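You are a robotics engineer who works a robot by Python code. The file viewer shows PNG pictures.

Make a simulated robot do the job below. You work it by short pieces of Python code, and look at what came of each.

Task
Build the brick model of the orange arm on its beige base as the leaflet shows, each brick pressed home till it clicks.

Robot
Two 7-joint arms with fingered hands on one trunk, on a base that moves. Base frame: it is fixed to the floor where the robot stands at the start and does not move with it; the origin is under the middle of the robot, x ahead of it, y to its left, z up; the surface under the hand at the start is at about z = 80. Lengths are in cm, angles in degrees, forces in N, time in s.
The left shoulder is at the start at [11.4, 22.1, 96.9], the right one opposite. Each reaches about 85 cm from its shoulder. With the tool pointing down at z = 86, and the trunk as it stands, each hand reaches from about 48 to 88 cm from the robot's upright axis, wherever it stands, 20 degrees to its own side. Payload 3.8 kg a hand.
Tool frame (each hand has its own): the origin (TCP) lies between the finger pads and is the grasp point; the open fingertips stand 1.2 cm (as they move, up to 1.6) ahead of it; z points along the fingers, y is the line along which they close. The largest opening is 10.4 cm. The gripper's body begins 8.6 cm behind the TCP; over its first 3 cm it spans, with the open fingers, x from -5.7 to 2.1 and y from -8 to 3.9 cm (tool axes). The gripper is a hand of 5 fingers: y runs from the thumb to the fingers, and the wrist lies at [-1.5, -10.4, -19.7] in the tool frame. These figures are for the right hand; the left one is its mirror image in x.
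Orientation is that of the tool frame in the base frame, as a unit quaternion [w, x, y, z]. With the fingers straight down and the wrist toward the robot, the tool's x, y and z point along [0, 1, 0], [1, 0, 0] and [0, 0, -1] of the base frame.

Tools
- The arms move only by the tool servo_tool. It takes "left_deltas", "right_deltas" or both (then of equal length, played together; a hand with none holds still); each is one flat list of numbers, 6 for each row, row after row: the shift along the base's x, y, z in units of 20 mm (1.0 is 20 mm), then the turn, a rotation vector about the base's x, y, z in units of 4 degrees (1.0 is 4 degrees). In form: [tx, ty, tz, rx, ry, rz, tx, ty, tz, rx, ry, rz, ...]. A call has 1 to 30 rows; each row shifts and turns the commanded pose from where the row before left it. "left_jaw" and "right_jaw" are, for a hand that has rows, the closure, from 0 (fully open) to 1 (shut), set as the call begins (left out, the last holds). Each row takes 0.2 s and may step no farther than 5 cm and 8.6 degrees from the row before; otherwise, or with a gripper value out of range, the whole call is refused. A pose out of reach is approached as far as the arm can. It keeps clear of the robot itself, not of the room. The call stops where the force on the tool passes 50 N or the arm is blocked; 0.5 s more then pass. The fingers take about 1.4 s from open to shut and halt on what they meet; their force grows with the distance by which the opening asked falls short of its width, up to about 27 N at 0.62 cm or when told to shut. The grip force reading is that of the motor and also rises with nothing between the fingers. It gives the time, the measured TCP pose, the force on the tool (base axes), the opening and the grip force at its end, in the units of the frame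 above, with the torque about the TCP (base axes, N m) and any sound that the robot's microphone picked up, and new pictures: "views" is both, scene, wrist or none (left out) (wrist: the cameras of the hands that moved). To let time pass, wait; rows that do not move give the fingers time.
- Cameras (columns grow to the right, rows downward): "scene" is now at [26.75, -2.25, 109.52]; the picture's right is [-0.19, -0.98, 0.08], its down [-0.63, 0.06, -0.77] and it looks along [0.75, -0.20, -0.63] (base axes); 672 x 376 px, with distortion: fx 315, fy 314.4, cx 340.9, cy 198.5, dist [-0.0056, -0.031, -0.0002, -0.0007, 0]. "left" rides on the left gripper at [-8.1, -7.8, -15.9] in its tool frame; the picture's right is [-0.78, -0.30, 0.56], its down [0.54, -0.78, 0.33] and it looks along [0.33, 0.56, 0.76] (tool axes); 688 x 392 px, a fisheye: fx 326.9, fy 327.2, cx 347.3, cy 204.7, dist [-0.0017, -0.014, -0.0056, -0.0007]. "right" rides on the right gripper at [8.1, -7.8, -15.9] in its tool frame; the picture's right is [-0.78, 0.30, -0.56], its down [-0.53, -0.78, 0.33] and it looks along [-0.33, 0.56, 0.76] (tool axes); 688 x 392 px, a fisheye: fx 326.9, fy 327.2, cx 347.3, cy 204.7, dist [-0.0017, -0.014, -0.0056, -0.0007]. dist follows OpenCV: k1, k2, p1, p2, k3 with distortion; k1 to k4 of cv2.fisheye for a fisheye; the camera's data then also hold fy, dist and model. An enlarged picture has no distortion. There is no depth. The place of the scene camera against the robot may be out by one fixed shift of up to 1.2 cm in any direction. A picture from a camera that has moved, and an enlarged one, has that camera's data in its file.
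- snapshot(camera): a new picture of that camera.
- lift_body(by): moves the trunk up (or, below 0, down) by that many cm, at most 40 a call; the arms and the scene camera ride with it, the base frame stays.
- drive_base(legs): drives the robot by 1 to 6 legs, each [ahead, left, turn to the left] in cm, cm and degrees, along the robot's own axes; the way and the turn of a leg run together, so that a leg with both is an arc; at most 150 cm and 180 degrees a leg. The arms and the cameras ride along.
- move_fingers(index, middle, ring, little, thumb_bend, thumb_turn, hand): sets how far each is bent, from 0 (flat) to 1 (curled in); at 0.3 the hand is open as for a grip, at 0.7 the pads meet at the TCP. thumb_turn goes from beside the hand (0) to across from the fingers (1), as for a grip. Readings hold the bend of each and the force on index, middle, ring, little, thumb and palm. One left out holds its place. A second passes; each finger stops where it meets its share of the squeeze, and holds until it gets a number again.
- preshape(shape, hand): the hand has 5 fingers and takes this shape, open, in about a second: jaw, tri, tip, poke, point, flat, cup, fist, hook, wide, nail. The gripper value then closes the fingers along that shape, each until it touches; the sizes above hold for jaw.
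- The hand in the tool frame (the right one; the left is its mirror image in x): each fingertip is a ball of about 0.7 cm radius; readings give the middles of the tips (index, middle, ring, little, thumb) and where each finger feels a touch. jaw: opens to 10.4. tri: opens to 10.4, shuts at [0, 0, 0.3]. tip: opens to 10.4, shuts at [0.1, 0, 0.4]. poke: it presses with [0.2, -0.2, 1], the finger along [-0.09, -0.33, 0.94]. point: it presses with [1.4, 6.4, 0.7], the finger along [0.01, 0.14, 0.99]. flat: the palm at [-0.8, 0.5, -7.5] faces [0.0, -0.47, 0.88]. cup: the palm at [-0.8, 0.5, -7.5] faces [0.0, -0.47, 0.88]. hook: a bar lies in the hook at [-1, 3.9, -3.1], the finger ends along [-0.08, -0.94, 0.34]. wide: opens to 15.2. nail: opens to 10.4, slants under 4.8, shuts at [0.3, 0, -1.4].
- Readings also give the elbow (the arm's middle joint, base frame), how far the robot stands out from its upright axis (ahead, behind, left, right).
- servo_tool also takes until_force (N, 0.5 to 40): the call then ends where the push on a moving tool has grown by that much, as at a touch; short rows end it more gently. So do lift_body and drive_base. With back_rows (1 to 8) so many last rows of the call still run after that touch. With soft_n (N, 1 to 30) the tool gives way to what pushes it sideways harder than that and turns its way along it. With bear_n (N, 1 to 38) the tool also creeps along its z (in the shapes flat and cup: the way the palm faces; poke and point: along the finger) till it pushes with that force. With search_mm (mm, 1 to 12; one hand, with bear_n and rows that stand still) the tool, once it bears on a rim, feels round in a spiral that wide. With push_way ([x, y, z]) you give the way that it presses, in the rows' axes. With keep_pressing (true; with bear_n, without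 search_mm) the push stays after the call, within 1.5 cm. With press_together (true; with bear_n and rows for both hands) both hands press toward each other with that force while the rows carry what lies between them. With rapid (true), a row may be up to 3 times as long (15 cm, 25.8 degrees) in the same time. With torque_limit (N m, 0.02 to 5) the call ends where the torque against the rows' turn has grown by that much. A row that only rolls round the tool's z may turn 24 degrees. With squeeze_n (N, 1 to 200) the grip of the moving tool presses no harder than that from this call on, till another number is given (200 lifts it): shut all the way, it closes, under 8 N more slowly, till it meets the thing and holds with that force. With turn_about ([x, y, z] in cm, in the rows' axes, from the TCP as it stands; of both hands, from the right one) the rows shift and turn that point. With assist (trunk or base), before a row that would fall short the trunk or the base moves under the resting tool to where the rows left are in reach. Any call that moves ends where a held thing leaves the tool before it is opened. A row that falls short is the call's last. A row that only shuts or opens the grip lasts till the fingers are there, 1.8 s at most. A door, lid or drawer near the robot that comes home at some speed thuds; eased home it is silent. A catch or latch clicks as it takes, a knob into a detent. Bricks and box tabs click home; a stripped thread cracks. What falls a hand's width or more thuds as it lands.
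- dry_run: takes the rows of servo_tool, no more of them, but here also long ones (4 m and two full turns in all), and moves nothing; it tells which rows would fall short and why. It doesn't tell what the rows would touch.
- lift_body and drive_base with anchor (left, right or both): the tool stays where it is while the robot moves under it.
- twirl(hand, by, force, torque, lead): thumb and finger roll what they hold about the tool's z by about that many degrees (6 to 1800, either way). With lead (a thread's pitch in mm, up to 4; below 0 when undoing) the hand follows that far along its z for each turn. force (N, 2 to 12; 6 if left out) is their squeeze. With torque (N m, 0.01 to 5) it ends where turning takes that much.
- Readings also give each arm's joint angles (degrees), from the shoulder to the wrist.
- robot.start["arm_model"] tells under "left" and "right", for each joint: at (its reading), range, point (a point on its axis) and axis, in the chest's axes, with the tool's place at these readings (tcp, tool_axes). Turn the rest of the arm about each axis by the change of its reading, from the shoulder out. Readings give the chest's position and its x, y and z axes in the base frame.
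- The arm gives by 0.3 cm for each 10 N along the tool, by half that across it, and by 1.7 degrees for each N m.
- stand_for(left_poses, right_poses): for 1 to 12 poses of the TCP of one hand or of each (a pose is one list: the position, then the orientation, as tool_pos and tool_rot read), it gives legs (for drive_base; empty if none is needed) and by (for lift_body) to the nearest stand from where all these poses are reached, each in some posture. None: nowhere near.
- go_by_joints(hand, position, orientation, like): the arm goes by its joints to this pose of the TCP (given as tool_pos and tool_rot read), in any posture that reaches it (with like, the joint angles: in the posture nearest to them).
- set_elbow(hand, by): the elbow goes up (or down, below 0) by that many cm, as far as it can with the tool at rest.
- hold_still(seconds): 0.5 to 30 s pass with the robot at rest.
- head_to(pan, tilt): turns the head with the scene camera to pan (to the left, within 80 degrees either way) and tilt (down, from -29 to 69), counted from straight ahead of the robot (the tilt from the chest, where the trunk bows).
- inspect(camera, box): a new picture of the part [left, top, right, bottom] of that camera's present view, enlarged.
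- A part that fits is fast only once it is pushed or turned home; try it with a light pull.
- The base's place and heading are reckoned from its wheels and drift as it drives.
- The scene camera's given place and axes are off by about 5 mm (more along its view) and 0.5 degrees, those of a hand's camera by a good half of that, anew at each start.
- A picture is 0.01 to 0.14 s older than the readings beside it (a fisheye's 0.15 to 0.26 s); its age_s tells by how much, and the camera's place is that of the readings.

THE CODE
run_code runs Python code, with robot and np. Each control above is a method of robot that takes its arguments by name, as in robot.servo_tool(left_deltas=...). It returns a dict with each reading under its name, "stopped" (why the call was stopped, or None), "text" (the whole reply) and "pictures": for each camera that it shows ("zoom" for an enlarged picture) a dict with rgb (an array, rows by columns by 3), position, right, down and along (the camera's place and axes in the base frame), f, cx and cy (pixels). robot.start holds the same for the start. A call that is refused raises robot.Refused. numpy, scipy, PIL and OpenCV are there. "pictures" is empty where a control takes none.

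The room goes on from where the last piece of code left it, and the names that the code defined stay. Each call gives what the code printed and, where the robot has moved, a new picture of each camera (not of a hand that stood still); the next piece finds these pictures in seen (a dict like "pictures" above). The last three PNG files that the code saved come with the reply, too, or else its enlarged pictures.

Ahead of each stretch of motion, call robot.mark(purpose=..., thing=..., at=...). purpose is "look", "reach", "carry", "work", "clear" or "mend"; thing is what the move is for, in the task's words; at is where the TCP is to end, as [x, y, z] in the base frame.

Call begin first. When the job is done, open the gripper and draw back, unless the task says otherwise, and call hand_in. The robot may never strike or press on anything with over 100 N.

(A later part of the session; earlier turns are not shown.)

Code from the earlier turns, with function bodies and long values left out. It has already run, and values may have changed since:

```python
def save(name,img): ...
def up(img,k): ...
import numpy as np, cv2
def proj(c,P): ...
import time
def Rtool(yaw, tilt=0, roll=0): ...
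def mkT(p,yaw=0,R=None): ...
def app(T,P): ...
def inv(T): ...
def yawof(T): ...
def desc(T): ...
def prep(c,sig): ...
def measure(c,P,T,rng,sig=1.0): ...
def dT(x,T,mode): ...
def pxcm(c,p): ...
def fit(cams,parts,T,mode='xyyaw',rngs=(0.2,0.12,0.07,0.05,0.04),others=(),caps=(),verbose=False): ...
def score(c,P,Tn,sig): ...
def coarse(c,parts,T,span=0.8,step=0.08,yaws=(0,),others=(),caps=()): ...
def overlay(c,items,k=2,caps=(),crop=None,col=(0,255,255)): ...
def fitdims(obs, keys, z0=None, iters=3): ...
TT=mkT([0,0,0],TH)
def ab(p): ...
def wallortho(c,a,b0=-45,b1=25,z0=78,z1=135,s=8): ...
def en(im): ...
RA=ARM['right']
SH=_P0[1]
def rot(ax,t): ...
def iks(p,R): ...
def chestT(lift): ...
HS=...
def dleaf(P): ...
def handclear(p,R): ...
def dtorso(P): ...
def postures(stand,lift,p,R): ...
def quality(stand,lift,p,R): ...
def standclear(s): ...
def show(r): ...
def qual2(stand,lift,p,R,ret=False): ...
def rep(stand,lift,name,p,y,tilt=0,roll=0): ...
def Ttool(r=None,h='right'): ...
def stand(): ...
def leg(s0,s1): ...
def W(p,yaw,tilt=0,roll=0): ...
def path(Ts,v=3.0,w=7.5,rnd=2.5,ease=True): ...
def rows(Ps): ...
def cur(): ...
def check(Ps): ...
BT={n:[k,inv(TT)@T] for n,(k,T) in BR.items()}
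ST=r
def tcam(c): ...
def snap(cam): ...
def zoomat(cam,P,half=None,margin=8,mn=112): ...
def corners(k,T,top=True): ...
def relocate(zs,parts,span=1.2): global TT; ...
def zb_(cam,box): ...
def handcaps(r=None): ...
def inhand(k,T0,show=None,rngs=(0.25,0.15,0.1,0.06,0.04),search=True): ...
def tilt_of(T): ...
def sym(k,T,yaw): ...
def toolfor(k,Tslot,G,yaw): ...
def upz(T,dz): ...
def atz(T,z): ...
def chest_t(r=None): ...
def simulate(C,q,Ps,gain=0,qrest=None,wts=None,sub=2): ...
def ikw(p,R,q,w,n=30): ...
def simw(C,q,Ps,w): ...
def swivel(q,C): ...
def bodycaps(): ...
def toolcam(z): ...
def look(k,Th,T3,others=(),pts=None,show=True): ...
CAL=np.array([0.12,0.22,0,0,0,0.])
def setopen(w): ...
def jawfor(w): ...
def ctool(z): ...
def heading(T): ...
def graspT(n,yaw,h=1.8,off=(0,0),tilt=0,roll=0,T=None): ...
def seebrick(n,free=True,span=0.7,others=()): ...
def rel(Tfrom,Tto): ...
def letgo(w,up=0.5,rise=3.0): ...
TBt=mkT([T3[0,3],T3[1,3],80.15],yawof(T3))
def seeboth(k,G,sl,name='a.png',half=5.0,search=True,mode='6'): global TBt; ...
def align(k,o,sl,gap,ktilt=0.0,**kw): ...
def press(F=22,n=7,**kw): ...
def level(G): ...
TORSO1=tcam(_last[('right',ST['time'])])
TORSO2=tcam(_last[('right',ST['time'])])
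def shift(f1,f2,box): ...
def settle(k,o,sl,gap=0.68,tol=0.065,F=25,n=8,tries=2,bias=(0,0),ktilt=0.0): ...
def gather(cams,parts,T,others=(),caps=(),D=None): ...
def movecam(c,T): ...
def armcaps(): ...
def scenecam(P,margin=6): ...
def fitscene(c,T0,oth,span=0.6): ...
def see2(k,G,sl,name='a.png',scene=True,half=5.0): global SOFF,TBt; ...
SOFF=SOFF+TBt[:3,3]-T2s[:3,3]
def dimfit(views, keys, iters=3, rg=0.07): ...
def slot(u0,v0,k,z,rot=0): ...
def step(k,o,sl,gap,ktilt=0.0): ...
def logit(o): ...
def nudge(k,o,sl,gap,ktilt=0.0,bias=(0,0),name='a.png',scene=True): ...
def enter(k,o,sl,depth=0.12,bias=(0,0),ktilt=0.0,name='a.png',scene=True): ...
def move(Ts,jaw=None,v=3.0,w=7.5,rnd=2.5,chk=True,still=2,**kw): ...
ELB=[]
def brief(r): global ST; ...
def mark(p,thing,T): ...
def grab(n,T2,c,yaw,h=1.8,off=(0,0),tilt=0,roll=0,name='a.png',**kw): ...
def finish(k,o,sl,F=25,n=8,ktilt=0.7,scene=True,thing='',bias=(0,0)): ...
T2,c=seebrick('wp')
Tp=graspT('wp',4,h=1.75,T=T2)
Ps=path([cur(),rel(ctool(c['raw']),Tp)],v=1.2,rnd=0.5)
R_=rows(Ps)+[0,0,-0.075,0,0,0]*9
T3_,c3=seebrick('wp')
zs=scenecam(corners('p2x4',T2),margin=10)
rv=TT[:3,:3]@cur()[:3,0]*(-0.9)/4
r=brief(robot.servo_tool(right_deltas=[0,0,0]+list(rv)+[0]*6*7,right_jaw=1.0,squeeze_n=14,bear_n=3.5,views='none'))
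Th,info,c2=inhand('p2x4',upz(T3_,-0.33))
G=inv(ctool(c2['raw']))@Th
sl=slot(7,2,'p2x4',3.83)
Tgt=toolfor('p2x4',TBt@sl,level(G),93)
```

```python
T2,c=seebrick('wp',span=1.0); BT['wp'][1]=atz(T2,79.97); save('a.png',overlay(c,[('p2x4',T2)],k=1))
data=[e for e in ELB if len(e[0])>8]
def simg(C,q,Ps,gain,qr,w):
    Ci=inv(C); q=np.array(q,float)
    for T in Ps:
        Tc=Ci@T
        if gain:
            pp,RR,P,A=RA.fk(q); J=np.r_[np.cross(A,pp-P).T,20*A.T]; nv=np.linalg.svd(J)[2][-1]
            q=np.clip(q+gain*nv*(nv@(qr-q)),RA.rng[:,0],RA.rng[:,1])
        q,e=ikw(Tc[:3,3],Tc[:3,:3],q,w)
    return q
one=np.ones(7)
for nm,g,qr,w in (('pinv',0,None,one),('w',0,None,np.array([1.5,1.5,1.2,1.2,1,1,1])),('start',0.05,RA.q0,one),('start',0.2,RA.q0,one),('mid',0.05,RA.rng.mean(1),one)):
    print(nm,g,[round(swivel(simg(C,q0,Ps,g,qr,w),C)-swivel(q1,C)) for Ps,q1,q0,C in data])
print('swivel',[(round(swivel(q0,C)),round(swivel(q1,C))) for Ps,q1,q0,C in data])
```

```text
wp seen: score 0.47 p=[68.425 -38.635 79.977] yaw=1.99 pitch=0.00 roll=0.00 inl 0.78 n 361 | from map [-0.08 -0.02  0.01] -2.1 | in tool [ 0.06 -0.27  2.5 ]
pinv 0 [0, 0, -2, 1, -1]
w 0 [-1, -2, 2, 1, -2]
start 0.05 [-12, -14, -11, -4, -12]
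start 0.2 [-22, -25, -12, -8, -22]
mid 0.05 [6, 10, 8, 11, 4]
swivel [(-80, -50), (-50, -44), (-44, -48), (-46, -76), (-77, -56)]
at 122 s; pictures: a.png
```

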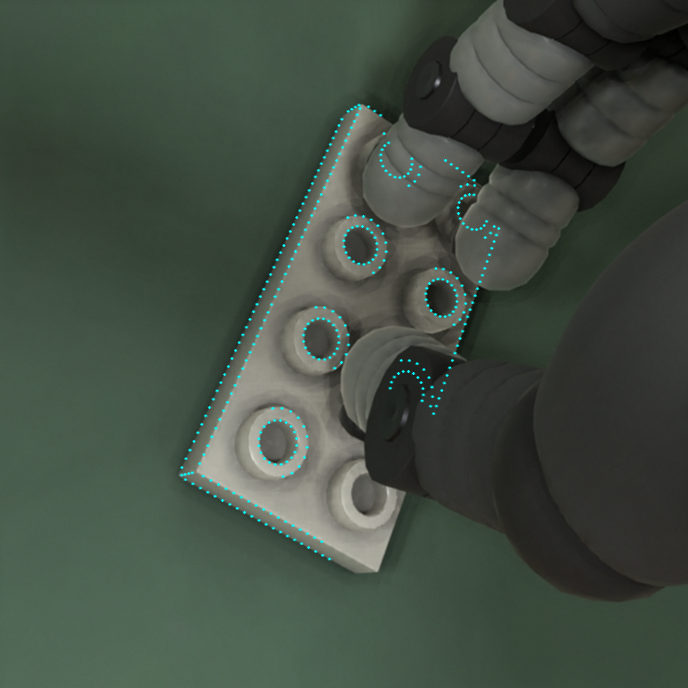

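```python
lib12=r'''
RAD=np.array([4.5,4.5,4.5,4.5,5.5,3.5,3.0,3.0,3.0,3.2,4.8]); ONE=np.ones(7)
def armclear(C,q):
    pp,RR,P,A=RA.fk(q); e=P[3]; w=P[5]; t=np.linspace(0,1,7)[:,None]
    Pc=np.vstack([(SH+(e-SH)*t)[2:],(e+(w-e)*t)[1:]]); Pw=app(C,Pc)
    return float((dleaf(Pw)-RAD).min()),float((Pw[:,2]-RAD).min()),float(min((dtorso(Pc)-RAD).min(),(dtorso(HS[:,:3]@RR.T+pp)-HS[:,3]).min())),app(C,e)
def simrun(C,q,Ps):
    Ci=inv(C); out=[]
    for T in Ps:
        Tc=Ci@T; q,e=ikw(Tc[:3,3],Tc[:3,:3],q,ONE); cl,zl,cb,el=armclear(C,q)
        jm=np.minimum(q-RA.rng[:,0],RA.rng[:,1]-q); out.append((q,e,cl,zl,cb,el,jm.min(),jm.argmin()+1))
    return out
def simrep(out,txt=''):
    i=int(np.argmin([x[6] for x in out])); dq=np.abs(np.diff([x[0] for x in out],axis=0)).max() if len(out)>1 else 0
    print(txt,'err %.2f arm-leaflet %.1f lowest %.0f body %.1f joint margin %.0f (j%d) dq %.0f end q=%s el=%s'%(max(x[1] for x in out),min(x[2] for x in out),min(x[3] for x in out),min(x[4] for x in out),out[i][6],out[i][7],dq,np.round(out[-1][0]).astype(int),np.round(out[-1][5]).astype(int)))
    return out[-1][0]
def check(Ps):
    hc=np.array([handclear(T[:3,3],T[:3,:3]) for T in Ps]).min(0)
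    out=simrun(chest_t(),ST['right_joint angles'],Ps)
    k=max(1,(len(Ps)+27)//29); d=robot.dry_run(right_deltas=rows(Ps[::k]+([Ps[-1]] if k>1 else [])))['text'].split('\n')[0]
    simrep(out,'rows %d hand-leaflet %.1f hand-wall %.1f | %s |'%(len(Ps)-1,hc[0],hc[1],'ok' if d.startswith('every') else d[:230]))
    return d.startswith('every') and hc[0]>1.2 and hc[1]>MINWALL and min(x[2] for x in out)>1.5
MINWALL=0.5
'''
open('lib12.py','w').write(lib12); exec(lib12)
Tp=graspT('wp',94,h=0); Ta=atz(Tp,84.0)
p1=path([cur(),atz(cur(),85),atz(Ta,85),atz(Ta,80)]); q1=simrep(simrun(chest_t(),ST['right_joint angles'],p1),'pick')
Ts=TBt@sl
for y in (3,183):
    Tq=W(Ts[:3,3]+[0,0,1.0],y); p2=path([atz(Ta,80),atz(Ta,86),W([57,-37,86.5],(94+y)/2),atz(Tq,86),Tq]); simrep(simrun(chest_t(),q1,p2),'place %d'%y)
```

```text
pick err 0.00 arm-leaflet 17.6 lowest 95 body 7.4 joint margin 33 (j6) dq 11 end q=[ 60  27 -47  41  89 -80 -90] el=[ 38 -51 106]
place 3 err 0.01 arm-leaflet 21.8 lowest 95 body 7.4 joint margin 2 (j4) dq 14 end q=[ 12  66 -41 142  16 -74  67] el=[ 19 -66 107]
place 183 err 0.00 arm-leaflet 10.2 lowest 95 body 7.4 joint margin 0 (j6) dq 5 end q=[  54   43  -62   99   91 -115 -124] el=[ 34 -58 106]
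at 122 s; pictures: none, as the robot has not moved
```

```python
mark('mend','white 2x4 plate',Tp); setopen(4.2)
r=move([atz(cur(),84),atz(Ta,84.2)],still=0,jaw=0.6,squeeze_n=200)
r=brief(robot.preshape(shape='nail',hand='right')); print(r['right_fingertips'],r['right_bend'])
r=move([atz(Ta,82.8)],jaw=jawfor(4.2),still=4,v=0.6,rnd=0.3,chk=False); print(r['right_fingertips'],r['right_bend'])
T2,c=seebrick('wp'); zs=scenecam(np.vstack([corners('p2x4',T2),app(cur(),[0,0,-4])]),margin=10)
save('a.png',np.hstack([overlay(c,[('p2x4',T2)],k=1),np.vstack([zs['rgb'],np.zeros((310,672,3))])]))
```

```text
rows 15 hand-leaflet 10.0 hand-wall 18.0 | ok | err 0.00 arm-leaflet 17.6 lowest 96 body 7.9 joint margin 32 (j6) dq 11 end q=[ 61  31 -47  49  90 -83 -84] el=[ 38 -53 107]
t=125.3 tcp=[ 68.46 -38.53  84.29] yaw=92.1 tilt=[-0.1 -0.4] F=[-0.2 -0.5 -0.5] w=3.86 ff=[0, 0, 0, 0, 0, 0] el=[ 37 -53 107] q=[ 60  31 -44  51  88 -83 -84]  
t=126.2 tcp=[ 68.47 -38.52  84.3 ] yaw=92.0 tilt=[ 0.1 -0.5] F=[-0.1 -0.3 -0.1] w=9.87 ff=[0, 0, 0, 0, 0, 0] el=[ 38 -53 107] q=[ 60  31 -44  51  88 -83 -84]  
[[0.1, 5.77, 0.19], [-0.89, -0.44, -4.27], [-2.45, -0.71, -5.48], [-3.58, -0.79, -6.14], [-0.01, -5.9, 0.25]] [0.3, 0.91, 0.95, 0.96, 0.34, 0.98]
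t=128.0 tcp=[ 68.42 -38.7   82.79] yaw=91.9 tilt=[-0.2 -0. ] F=[-0.5 -1.  -0.1] w=4.20 ff=[0, 0, 0, 0, 0, 0] el=[ 38 -52 106] q=[ 59  30 -44  48  88 -83 -86]  
[[0.05, 2.83, -1.33], [-0.86, -0.42, -4.67], [-2.45, -0.71, -5.48], [-3.71, -0.85, -6.22], [0.06, -2.92, -1.45]] [0.63, 0.93, 0.95, 0.96, 0.41, 1.0]
wp seen: score 0.60 p=[68.203 -38.680 79.957] yaw=1.99 pitch=0.00 roll=0.00 inl 0.94 n 427 | from map [-0.22 -0.05 -0.01] 0.0 | in tool [0.04 0.07 2.63]
at 128 s; pictures: scene, right, a.png
```

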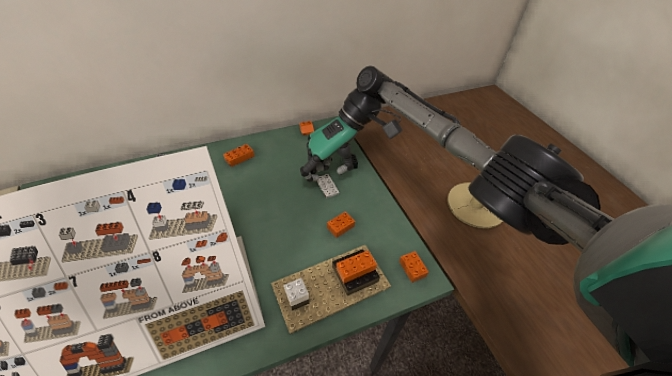

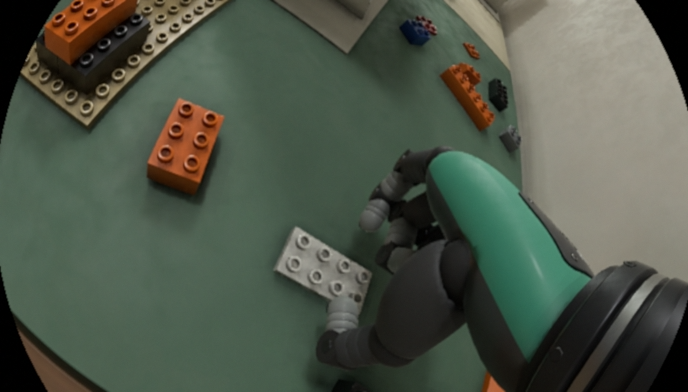

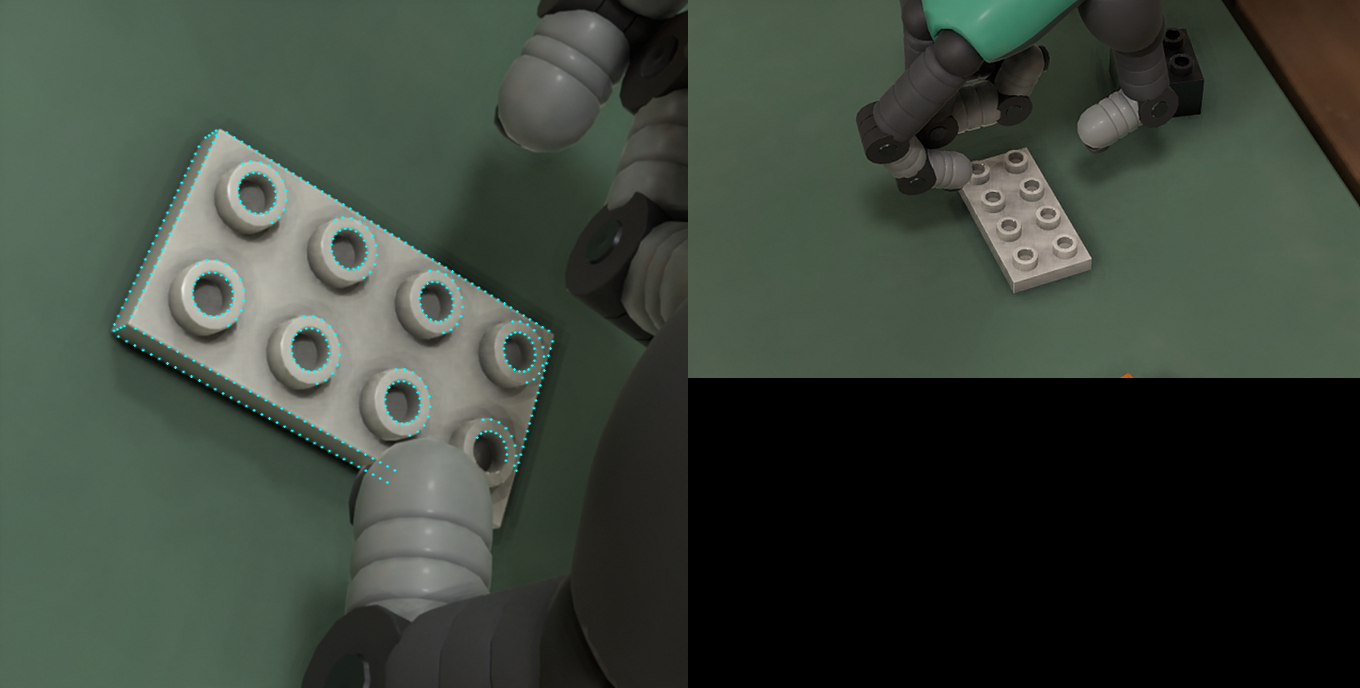

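```python
Tn=ctool(c['raw']); Tp=graspT('wp',94,h=0.05,off=(-0.1,0),T=T2)
r=move([rel(Tn,Tp)],v=1.2,rnd=0.5,chk=False,still=0)
r=brief(robot.servo_tool(right_deltas=[0]*6*6,bear_n=3,views='none')); print(r['right_finger forces'],r.get('right_touch'),r['right_fingertips'])
T3_,c3=seebrick('wp'); zs=scenecam(np.vstack([corners('p2x4',T2),app(cur(),[0,0,-3])]),margin=10)
save('a.png',np.hstack([c3['rgb'],np.vstack([zs['rgb'],np.zeros((310,672,3))])]))
```

```text
t=129.2 tcp=[ 68.32 -38.67  80.27] yaw=92.0 tilt=[0.2 0.1] F=[0.2 0.3 0.3] w=4.20 ff=[0, 0, 0, 0, 0, 0] el=[ 38 -51 106] q=[ 59  27 -45  42  87 -81 -89]  
t=130.8 tcp=[ 68.28 -38.64  79.41] yaw=92.0 tilt=[0.2 0. ] F=[1.  0.3 1.7] w=4.19 ff=[1, 0, 0, 0, 0, 0] el=[ 38 -51 106] q=[ 59  26 -45  40  87 -80 -91]  
[1.1, 0.0, 0.0, 0.0, 0.0, 0.0] [[0.49, 2.53, -0.61], None, None, None, None] [[0.15, 2.78, -1.38], [-0.86, -0.42, -4.67], [-2.45, -0.71, -5.48], [-3.71, -0.85, -6.22], [0.06, -2.92, -1.45]]
wp seen: score 0.54 p=[68.325 -38.607 79.930] yaw=2.07 pitch=0.00 roll=0.00 inl 0.84 n 349 | from map [-0.1   0.03 -0.04] 0.1 | in tool [ 0.1   0.01 -0.63]
at 131 s; pictures: scene, right, a.png
```

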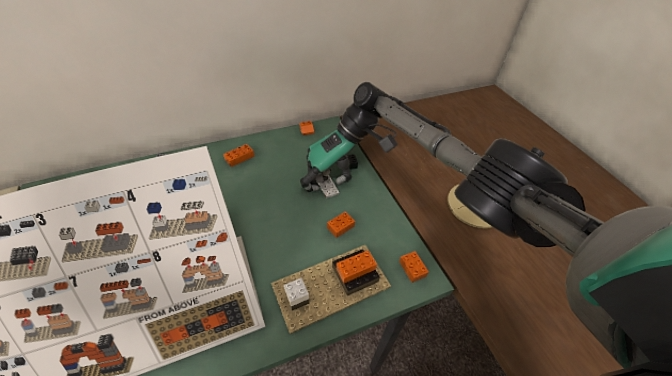

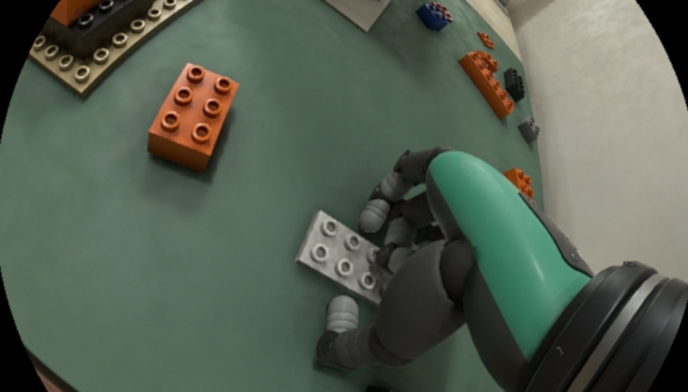

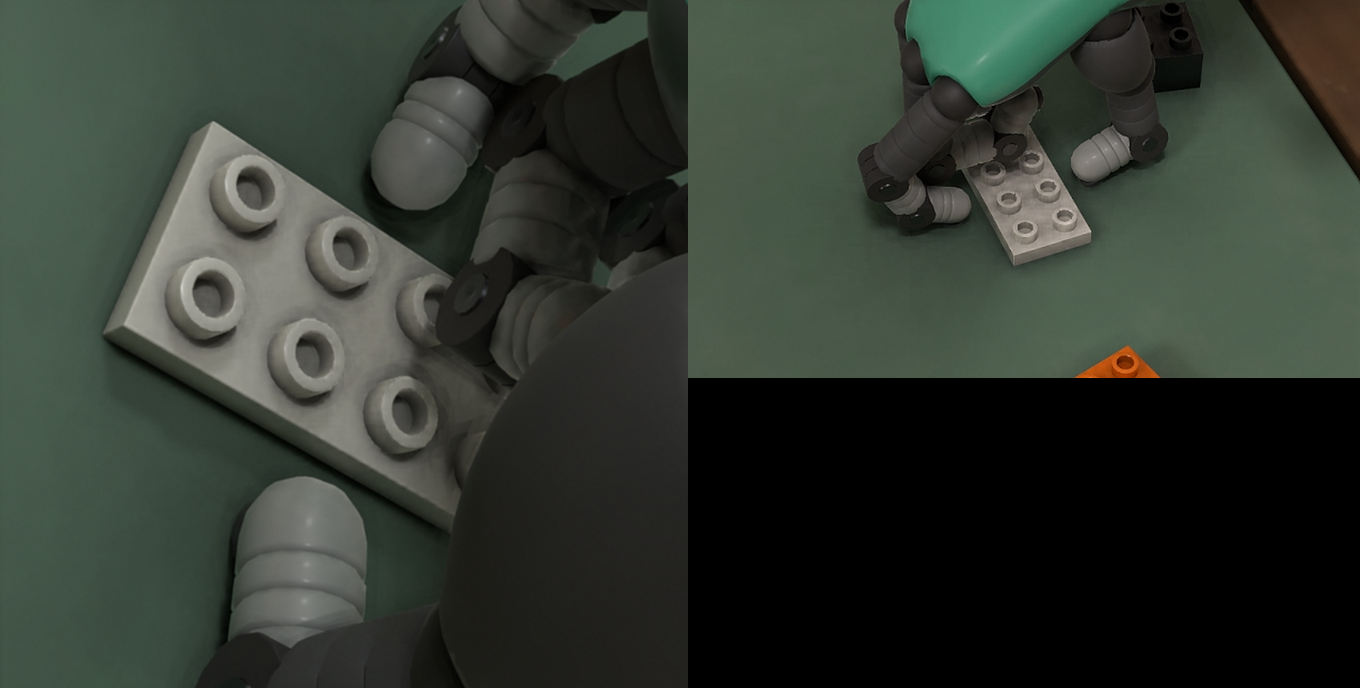

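```python
rv=TT[:3,:3]@cur()[:3,0]*(-0.8)/4
r=brief(robot.servo_tool(right_deltas=[0,0,0]+list(rv)+[0]*6*3,bear_n=3.5,views='none')); print(r['right_finger forces'],r.get('right_touch'))
r=brief(robot.servo_tool(right_deltas=[0]*6*8,right_jaw=1.0,squeeze_n=6,bear_n=3,views='none')); print(r['right_finger forces'],r.get('right_touch'),r['right_fingertips'])
def nailcaps(r=None):
    r=r or ST; ft=np.array(r['right_fingertips']); Tt=cur(); C=[]
    def chain(pts,rs):
        for (a,b,ra,rb) in zip(pts[:-1],pts[1:],rs[:-1],rs[1:]):
            for t in np.linspace(0,1,5): C.append((app(Tt,np.array(a)+(np.array(b)-a)*t),ra+(rb-ra)*t))
    chain([ft[0],ft[0]+[0.2,1.5,-0.9],[0.7,ft[0][1]+2.2,-4.5],[0.9,2.6,-8]],[0.75,0.85,0.95,1.1])
    chain([ft[1],[-0.9,1.2,-3.7],[-0.9,3.2,-4.5],[-0.9,2.6,-8]],[0.8,0.95,1.0,1.1])
    chain([ft[4],ft[4]+[0,-2.0,-1.0],[0,ft[4][1]*0.6-2.9,-4.5],[-0.3,-3.6,-7.5]],[0.8,0.95,1.35,2.2])
    return C
_tri_caps=handcaps
def handcaps(r=None): return nailcaps(r) if (r or ST)['right_shape']=='nail' else _tri_caps(r)
Th,info,c2=inhand('p2x4',T3_); G=inv(ctool(c2['raw']))@Th; print(desc(Th),info['inl'],desc(G))
zs=scenecam(np.vstack([corners('p2x4',T2),app(cur(),[0,0,-3])]),margin=10)
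save('a.png',np.hstack([overlay(c2,[('p2x4',Th)],k=1),np.vstack([zs['rgb'],np.zeros((310,672,3))])]))
```

```text
t=131.8 tcp=[ 68.35 -38.7   79.33] yaw=91.9 tilt=[-0.7 -0.1] F=[ 0.5 -1.   3.7] w=4.26 ff=[2, 0, 0, 0, 1, 0] el=[ 38 -51 106] q=[ 59  26 -44  40  88 -80 -92]  
[1.5, 0.1, 0.0, 0.0, 1.2, 0.0] [[0.5, 2.5, -0.62], None, None, None, [-0.22, -2.36, -0.68]]
t=133.9 tcp=[ 68.37 -38.75  79.32] yaw=91.9 tilt=[-0.5 -0.2] F=[ 0.8 -0.8  3.2] w=2.67 ff=[8, 0, 0, 0, 9, 0] el=[ 38 -51 106] q=[ 59  26 -44  40  88 -80 -92]  
[8.2, 0.1, 0.0, 0.1, 9.1, 0.0] [[-0.06, 1.31, -1.02], None, None, None, [0.0, -1.92, -0.97]] [[0.29, 1.81, -1.37], [-0.86, -0.33, -5.39], [-2.5, -0.78, -6.09], [-3.67, -0.67, -6.73], [0.26, -2.29, -1.46]]
p=[68.309 -39.064 79.992] yaw=3.67 pitch=0.02 roll=-0.24 0.76 p=[0.113 -0.299 -0.755] yaw=178.34 pitch=-0.05 roll=179.12
at 134 s; pictures: scene, right, a.png
```

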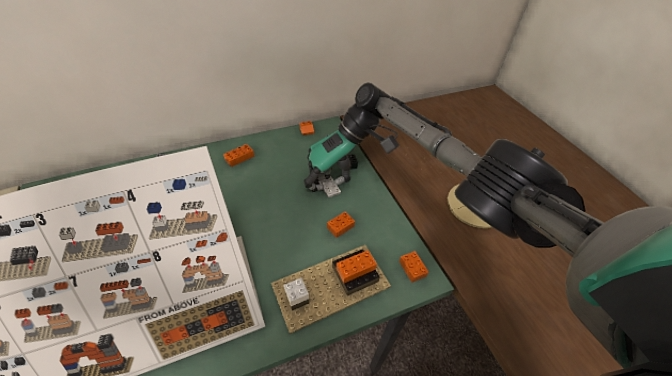

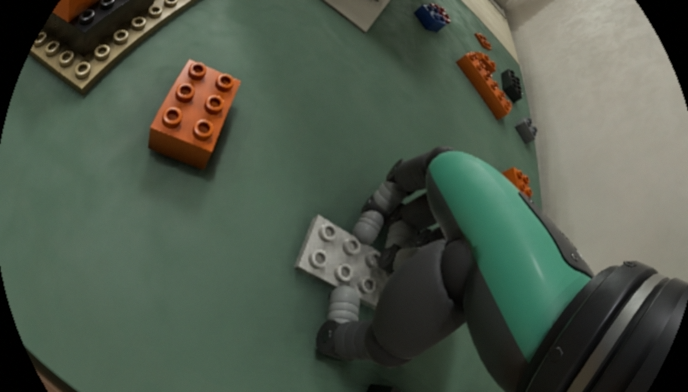

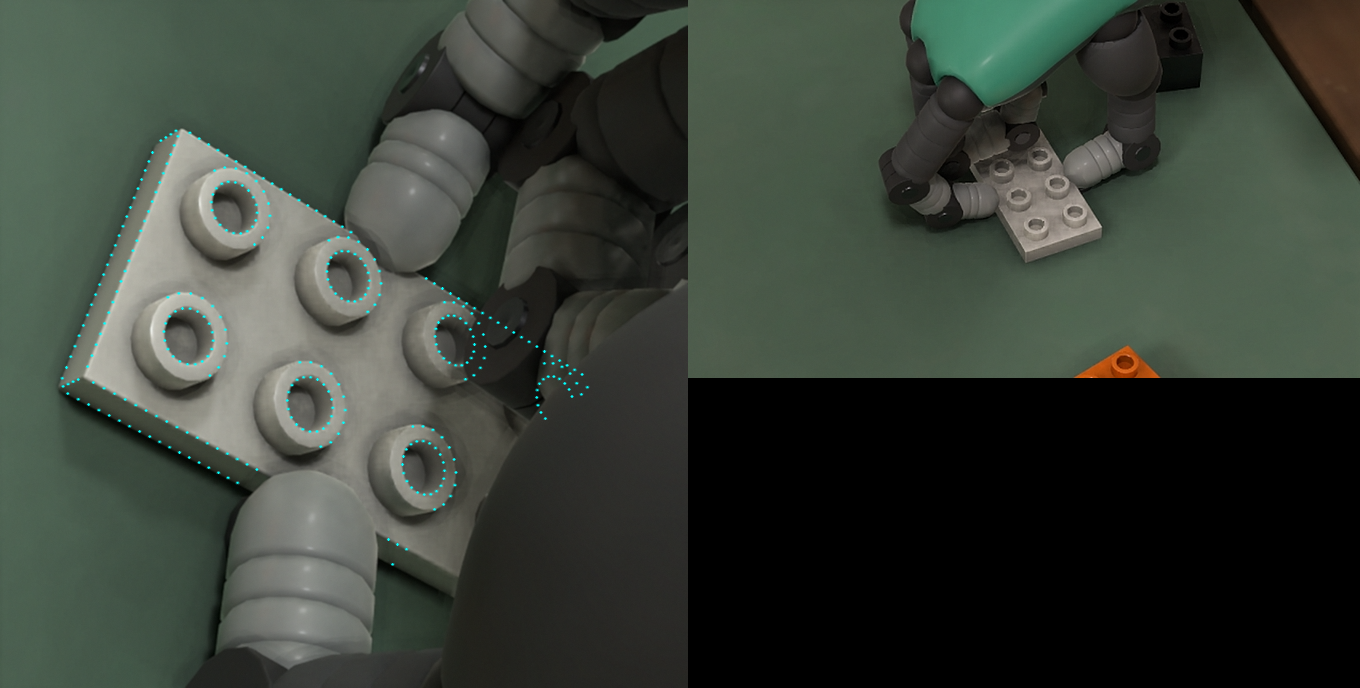

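```python
Tgt=toolfor('p2x4',TBt@sl,level(G),3); mark('carry','white 2x4 plate',Tgt)
r=brief(robot.servo_tool(right_deltas=[0,0,0.25,0,0,0]+[0,0,0.4,0,0,0]*3,views='none')); print(r['right_finger forces'],r.get('right_touch'),r['right_fingertips'])
Th,info,c2=inhand('p2x4',cur()@G); G=inv(ctool(c2['raw']))@Th; print(desc(Th),info['inl'],desc(G))
save('a.png',overlay(c2,[('p2x4',Th)],k=1,caps=c2['caps']))
```

```text
t=135.2 tcp=[ 68.24 -38.71  82.19] yaw=91.9 tilt=[-0.7 -0.1] F=[-0.9 -0.4  0.5] w=2.58 ff=[6, 0, 0, 0, 7, 0] el=[ 38 -52 106] q=[ 59  29 -43  46  88 -82 -87]  
[6.5, 0.1, 0.0, 0.0, 6.6, 0.1] [[-0.01, 1.31, -1.01], None, None, None, [0.08, -1.94, -1.02]] [[0.29, 1.81, -1.37], [-0.96, -0.25, -5.82], [-2.45, -0.51, -6.48], [-3.69, -0.5, -7.03], [0.18, -2.5, -1.41]]
p=[68.329 -38.940 82.624] yaw=2.63 pitch=-3.38 roll=0.43 0.82 p=[0.116 -0.319 -0.681] yaw=179.23 pitch=3.41 roll=179.75
at 135 s; pictures: scene, right, a.png
```

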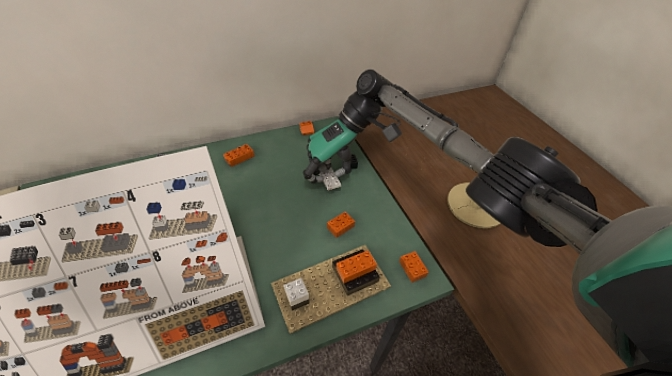

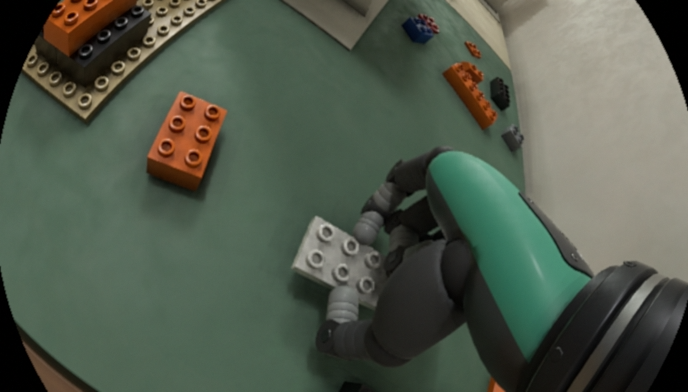

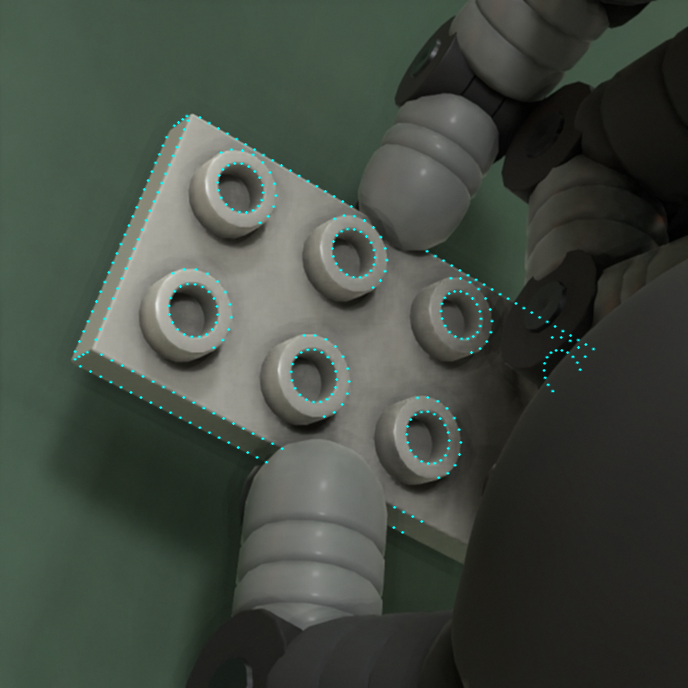

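```python
G_wp=G
setopen(4.8)
def P_(n,z): p=BT[n][1][:3,3].copy(); p[2]=z; return p
def S_(u,z): return app(TBt,[u,0,z])
LP=[('b22',146,81.8),('rp',135,79.3),('rp',45,79.3),('o24B',18,81.8),('o23A',17,81.8),('o23B',-89,81.8),('g22B',-20,81.8),('o26',69,81.8),('slB',11,81.8),('op',48,79.3),('k24C',-1,81.8)]
LS=[(-6.4,6.3,3),(-5.6,11,3),(-4.8,14.7,3),(4.8,8.8,3),(6.4,15.5,3),(6.4,15.5,-87)]
PSI=np.radians(np.arange(0,360,8.))
def q3(stand,lift,p,y):
    o_=postures(stand,lift,np.asarray(p,float),Rtool(y))
    if o_ is None: return -9,0
    Q,el,cl,cb,jm=o_; C=mkT([stand[0],stand[1],0],stand[2])@chestT(lift); best=(-9,0)
    for q,j,b_ in zip(Q,jm,cb):
        if q[5]>0 or q[1]>100 or j<2: continue
        cl_,zl,cb_,e=armclear(C,q); v=min(cl_,cb_+1,j/2,zl-92)
        if v>best[0]: best=(v,swivel(q,C))
    return best
RES3=[]; t0=time.time()
for lift in (23,27):
  for a in (7,11):
    for b in (10,15):
      for h in (35,50,65):
        s=(a,b,h); sc_=standclear(s)
        if min(sc_)<1.5: continue
        v=[q3(s,lift,P_(n,z),y) for n,y,z in LP]+[q3(s,lift,S_(u,z),y) for u,z,y in LS]
        print(lift,s,np.round(sc_[:2]),' '.join('%.0f/%d'%x for x in v))
print([n+str(y) for n,y,z in LP],time.time()-t0)
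```

```text
23 (7, 10, 35) [10.  8.] 4/-131 1/135 -2/101 4/-126 5/163 5/157 3/-137 4/133 1/141 2/-136 3/-129 4/52 2/-42 1/76 12/127 11/137 6/68
23 (7, 10, 50) [6. 7.] 5/-127 2/131 -1/144 4/-125 5/140 5/141 5/131 5/127 3/137 2/131 5/-125 6/98 4/93 4/95 12/125 13/120 7/92
23 (7, 10, 65) [2. 8.] 3/96 2/-115 1/159 2/-106 5/121 5/113 5/-147 5/173 5/170 2/141 5/133 9/107 9/109 8/109 10/101 3/-26 10/99
23 (7, 15, 35) [7. 8.] 3/-135 1/-132 -2/136 -9/0 5/164 5/152 3/-141 3/127 2/137 2/-132 4/-133 8/96 6/96 6/94 12/137 12/121 10/142
23 (7, 15, 50) [3. 7.] 4/-124 2/-136 -0/146 2/-175 5/133 5/135 5/126 5/129 3/140 2/135 5/126 9/118 9/103 9/111 12/119 12/111 11/100
23 (11, 10, 35) [6. 4.] 5/-128 2/130 -2/134 5/125 5/160 5/160 5/130 5/127 2/134 2/-134 5/-127 3/84 -9/0 -9/0 11/114 10/109 3/43
23 (11, 10, 50) [4. 3.] 5/-133 2/-129 -0/-143 5/-170 5/136 5/135 5/134 5/137 3/138 2/133 5/133 5/96 3/92 3/95 12/110 11/114 5/89
23 (11, 15, 35) [4. 4.] 5/-124 2/134 -1/137 4/-129 5/154 5/156 5/126 5/130 2/130 2/133 5/-123 7/97 5/90 4/98 12/125 12/118 7/93
27 (7, 10, 35) [10.  8.] 3/-133 -9/0 -1/52 -9/0 5/169 5/155 -9/0 2/122 2/-131 1/-130 2/-139 7/81 5/56 3/71 12/124 12/141 8/112
27 (7, 10, 50) [6. 7.] 5/-137 2/122 -2/0 4/-169 5/155 5/139 5/-142 5/117 2/-127 2/-134 5/-134 7/118 6/87 5/88 12/115 13/117 8/87
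27 (7, 10, 65) [2. 8.] 4/-112 2/-132 -1/134 5/155 5/120 5/120 5/-140 5/-171 3/129 2/123 5/123 8/112 10/104 9/104 12/108 5/100 11/95
27 (7, 15, 35) [7. 8.] 3/-138 -9/0 -1/-16 -9/0 5/171 5/150 -9/0 -9/0 2/136 1/-125 3/-143 9/124 9/92 7/90 12/135 12/135 10/147
27 (7, 15, 50) [3. 7.] 5/-134 2/125 -1/-142 -9/0 5/140 5/142 5/-147 3/111 3/131 2/125 5/-138 9/115 11/107 10/106 12/117 13/117 12/137
27 (11, 10, 35) [6. 4.] 5/-129 2/129 -1/37 5/-124 5/167 5/158 5/128 5/126 3/-129 2/-135 5/-136 6/64 3/65 1/73 12/111 11/113 5/62
27 (11, 10, 50) [4. 3.] 5/-134 2/-130 -1/-136 5/108 5/143 5/141 5/125 5/120 3/129 2/132 5/-131 5/107 5/93 4/95 11/107 12/119 6/83
27 (11, 15, 35) [4. 4.] 5/-134 2/125 -2/-7 3/-125 5/161 5/162 5/-139 5/121 2/129 2/132 5/-132 8/117 7/93 6/93 12/122 12/131 9/97
['b22146', 'rp135', 'rp45', 'o24B18', 'o23A17', 'o23B-89', 'g22B-20', 'o2669', 'slB11', 'op48', 'k24C-1'] 3.3763389587402344
at 135 s; pictures: none, as the robot has not moved
```

```python
def cyc(n,y,z,u,zs,ys):
    p=P_(n,z); hz=max(z+5,zs+2.5,86.5); s=S_(u,zs)
    if p[1]>-15: mid=[W([max(p[0],71),p[1],z+5.5],y),W([74,-20,hz],y),W([68,-32,hz],(y+ys)/2),W([52,-34,hz],ys+(y-ys)*0.1)]
    else: mid=[W([p[0],p[1],hz],y),W([max(52,p[0]-15),min(-34,p[1]),hz],(y+ys)/2)]
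    return [W(p,y),W(p+[0,0,4],y)]+mid+[W([s[0],s[1],hz],ys),W(s,ys)]
JOBS=[('b22',146,81.8,-6.4,86.3,3),('rp',135,79.3,-6.4,85.7,3),('o24B',18,81.8,4.8,86.9,3),('o23A',17,81.8,-5.6,88.8,3),('o23B',-89,81.8,2.4,88.8,3),('g22B',-20,81.8,6.4,88.8,3),('o26',69,81.8,-1.6,90.7,3),('slB',11,81.8,1.6,92.7,3),('op',48,79.3,6.4,90.2,3),('k24C',-1,81.8,6.4,93.3,-87)]
def runall(s,lift,sw0,verbose=False):
    C=mkT([s[0],s[1],0],s[2])@chestT(lift); Ts=cyc(*JOBS[0]); Q,el,cl,cb,jm=postures(s,lift,Ts[0][:3,3],Ts[0][:3,:3]); m=(Q[:,5]<0)&(Q[:,1]<90)
    q=min(Q[m],key=lambda q:abs(swivel(q,C)-sw0)); prev=None; res=[]
    for j in JOBS:
        Ts=cyc(*j); P=Ts if prev is None else [prev[-1],prev[-2]]+Ts[-3::-1]+Ts[1:]
        out=simrun(C,q,path(P)); q=out[-1][0]; prev=Ts
        res.append((max(x[1] for x in out),min(x[2] for x in out),min(x[4] for x in out),min(x[6] for x in out)))
        if verbose: simrep(out,j[0])
    return np.array(res)
for s,lift in (((7,10,50),23),((11,10,50),23),((9,12,42),23),((9,6,62),23),((10,10,50),27)):
    for sw in (-130,-150):
        r_=runall(s,lift,sw); print(s,lift,sw,'err',np.round(r_[:,0],1),'leaf',np.round(r_[:,1]),'jm',np.round(r_[:,3]),'body %.0f'%r_[:,2].min())
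```

```text
(7, 10, 50) 23 -130 err [55.1 56.1 31.1 18.3 43.8 43.8 18.6 30.3 18.2 36.8] leaf [ 3.  0. -1. 10. 16.  2. -2.  6. -3.  6.] jm [0. 0. 0. 0. 0. 0. 0. 0. 0. 0.] body -7
(7, 10, 50) 23 -150 err [55.1 56.1 31.1 18.3 43.8 43.8 18.6 30.3 18.2 36.8] leaf [ 3.  0. -1. 10. 16.  2. -2.  6. -3.  6.] jm [0. 0. 0. 0. 0. 0. 0. 0. 0. 0.] body -7
(11, 10, 50) 23 -130 err [34.5 34.5 34.  21.  44.  44.  31.1 31.3 38.1 37.4] leaf [ 4. -2. -3.  7. 10.  2.  3.  3.  3.  7.] jm [0. 0. 0. 0. 0. 0. 0. 0. 0. 0.] body -7
(11, 10, 50) 23 -150 err [34.5 34.5 34.  21.  44.  44.  31.1 31.3 38.1 37.4] leaf [ 4. -2. -3.  7. 10.  2.  3.  3.  3.  7.] jm [0. 0. 0. 0. 0. 0. 0. 0. 0. 0.] body -7
(9, 12, 42) 23 -130 err [15.  17.5 14.7 17.9 14.5 14.  12.  18.  44.8 44.7] leaf [ 5.  3.  6. 12. 15. -3. -3. -3.  9. 14.] jm [0. 0. 0. 0. 0. 0. 0. 0. 0. 0.] body 7
(9, 12, 42) 23 -150 err [15.  17.5 14.7 17.9 14.5 14.  12.  18.  44.8 44.7] leaf [ 5.  3.  6. 12. 15. -3. -3. -3.  9. 14.] jm [0. 0. 0. 0. 0. 0. 0. 0. 0. 0.] body 7
(9, 6, 62) 23 -130 err [33.4 33.4 33.1 15.9 12.4 14.3 14.3 14.4 15.1 15.1] leaf [ 2. -2. -3.  9. 11.  2. 10.  5.  6.  6.] jm [0. 0. 0. 0. 0. 0. 0. 0. 0. 0.] body -8
(9, 6, 62) 23 -150 err [33.4 33.4 33.1 15.9 12.4 14.3 14.3 14.4 15.1 15.1] leaf [ 2. -2. -3.  9. 11.  2. 10.  5.  6.  6.] jm [0. 0. 0. 0. 0. 0. 0. 0. 0. 0.] body -8
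(10, 10, 50) 27 -130 err [29.9 29.9 29.1 29.1 42.1 42.1 41.1 17.9 15.5 35.7] leaf [ 6. -3. -3. 17. 12.  2.  6. -3. -3.  6.] jm [0. 0. 0. 0. 0. 0. 0. 0. 0. 0.] body -7
(10, 10, 50) 27 -150 err [29.9 29.9 29.1 29.1 42.1 42.1 41.1 17.9 15.5 35.7] leaf [ 7. -3. -3. 17. 12.  2.  6. -3. -3.  6.] jm [0. 0. 0. 0. 0. 0. 0. 0. 0. 0.] body -7
at 135 s; pictures: none, as the robot has not moved
```

```python
BP=[('b22',146,81.8),('rp',135,79.3),('g22B',-20,81.8),('o26',69,81.8),('slB',11,81.8),('op',48,79.3),('op',138,79.3),('k24C',-1,81.8),('k24C',89,81.8)]
PSI=np.radians(np.arange(0,360,6.))
def q4(stand,lift,p,y,lo=-128,hi=-40):
    o_=postures(stand,lift,np.asarray(p,float),Rtool(y))
    if o_ is None: return -9,0
    Q,el,cl,cb,jm=o_; C=mkT([stand[0],stand[1],0],stand[2])@chestT(lift); best=(-9,0)
    for q,j in zip(Q,jm):
        if q[5]>0 or q[1]>84 or j<6: continue
        sw=swivel(q,C)
        if not lo<=sw<=hi: continue
        cl_,zl,cb_,e=armclear(C,q); v=min(cl_,cb_+1,j/2)
        if v>best[0]: best=(v,sw)
    return best
RES4=[]; t0=time.time()
for lift in (24,29,34):
  for a in (10,13,16):
    for b in (-8,-1,6,13):
      for h in (30,45,60,75,90):
        s=(a,b,h); sc_=standclear(s)
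        if min(sc_)<1.0: continue
        v=[q4(s,lift,P_(n,z),y) for n,y,z in BP]; c_=[x[0] for x in v]
        RES4.append((min(c_[:5]+[max(c_[5:7]),max(c_[7:])]),lift,s,sc_,v))
print([n+'/'+str(y) for n,y,z in BP],time.time()-t0)
for m,lift,s,sc_,v in sorted(RES4,key=lambda r:-r[0])[:14]: print(lift,s,np.round(sc_[:2]),' '.join('%.1f/%d'%x for x in v))
```

```text
['b22/146', 'rp/135', 'g22B/-20', 'o26/69', 'slB/11', 'op/48', 'op/138', 'k24C/-1', 'k24C/89'] 9.292551040649414
34 (13, -8, 75) [9. 3.] 10.1/-122 9.1/-119 11.3/-125 6.7/-97 6.0/-124 8.0/-123 -9.0/0 10.2/-123 -9.0/0
34 (13, -8, 60) [13.  2.] 9.3/-124 7.3/-115 10.0/-122 9.0/-115 5.8/-127 6.6/-126 -9.0/0 8.9/-127 -9.0/0
29 (13, -8, 60) [13.  2.] 9.4/-121 7.9/-118 10.4/-125 9.3/-117 5.7/-124 7.1/-124 -9.0/0 9.2/-125 -9.0/0
34 (10, -8, 75) [11.  6.] 8.9/-124 7.5/-121 9.4/-122 7.1/-116 5.2/-126 6.5/-125 -9.0/0 8.7/-126 -9.0/0
24 (13, -8, 60) [13.  2.] 7.5/-107 7.8/-117 9.4/-123 7.9/-97 5.2/-117 7.4/-122 -9.0/0 8.8/-117 5.8/-115
34 (13, -1, 60) [9. 2.] 9.4/-125 8.2/-121 10.4/-127 7.7/-117 5.1/-122 7.2/-125 -9.0/0 9.4/-126 -9.0/0
29 (10, -8, 60) [16.  5.] 8.1/-123 6.0/-121 8.5/-127 8.0/-119 4.8/-126 5.4/-126 -9.0/0 7.5/-127 -9.0/0
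24 (13, -8, 45) [16.  1.] 7.8/-119 5.4/-117 7.8/-123 9.1/-120 4.7/-124 5.1/-123 -9.0/0 6.9/-124 -9.0/0
34 (13, 6, 60) [3. 2.] 8.8/-126 7.9/-122 9.6/-122 5.8/-113 4.6/-124 7.1/-126 -9.0/0 9.4/-126 -9.0/0
34 (13, -1, 45) [11.  1.] 7.8/-122 5.1/-119 7.9/-126 6.8/-113 4.6/-125 4.6/-124 -9.0/0 6.9/-125 -9.0/0
29 (13, -1, 45) [11.  1.] 8.1/-126 6.1/-123 8.1/-123 7.2/-116 4.5/-124 5.3/-122 -9.0/0 7.4/-123 -9.0/0
29 (10, -1, 60) [11.  5.] 7.7/-123 6.2/-120 8.7/-126 6.6/-120 4.4/-126 5.8/-125 -9.0/0 7.9/-125 -9.0/0
29 (13, -1, 60) [9. 2.] 8.8/-121 7.9/-124 10.2/-124 6.6/-106 4.3/-113 7.3/-123 -9.0/0 9.3/-123 6.1/-112
34 (10, -1, 60) [11.  5.] 8.1/-127 6.2/-124 8.4/-124 6.0/-112 4.3/-123 5.2/-122 -9.0/0 7.5/-122 -9.0/0
at 135 s; pictures: none, as the robot has not moved
```

```python
def rframe(c):
    s=c['stand']; return movecam(c,mkT([s[0],s[1],0],s[2]))
t1,t2=rframe(TORSO1),rframe(TORSO2); print(t1['position'],t2['position'])
def virt(c,look,f=700,W_=660,H_=660):
    z=np.array(look,float)-c['position']; z/=np.linalg.norm(z); x=np.cross(z,[0,0,1.]); x/=np.linalg.norm(x); y=np.cross(z,x)
    v=dict(position=c['position'],right=x,down=y,along=z,f=f,cx=W_/2,cy=H_/2)
    U,V=np.meshgrid(np.arange(W_),np.arange(H_)); d=((U-W_/2)/f)[...,None]*x+((V-H_/2)/f)[...,None]*y+z
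    uv=proj(c,c['position']+d).astype(np.float32); v['rgb']=(255*(cv2.remap(c['rgb'],uv[...,0],uv[...,1],cv2.INTER_CUBIC)/255.)**0.6).astype(np.uint8); return v
v1,v2=virt(t1,[8,0,55],f=520),virt(t2,[8,0,55],f=520)
save('a.png',np.hstack([v1['rgb'],v2['rgb']]))
```

```text
[ 28.26 -26.02  99.64] [ 24.32 -26.11  99.79]
at 135 s; pictures: a.png
```

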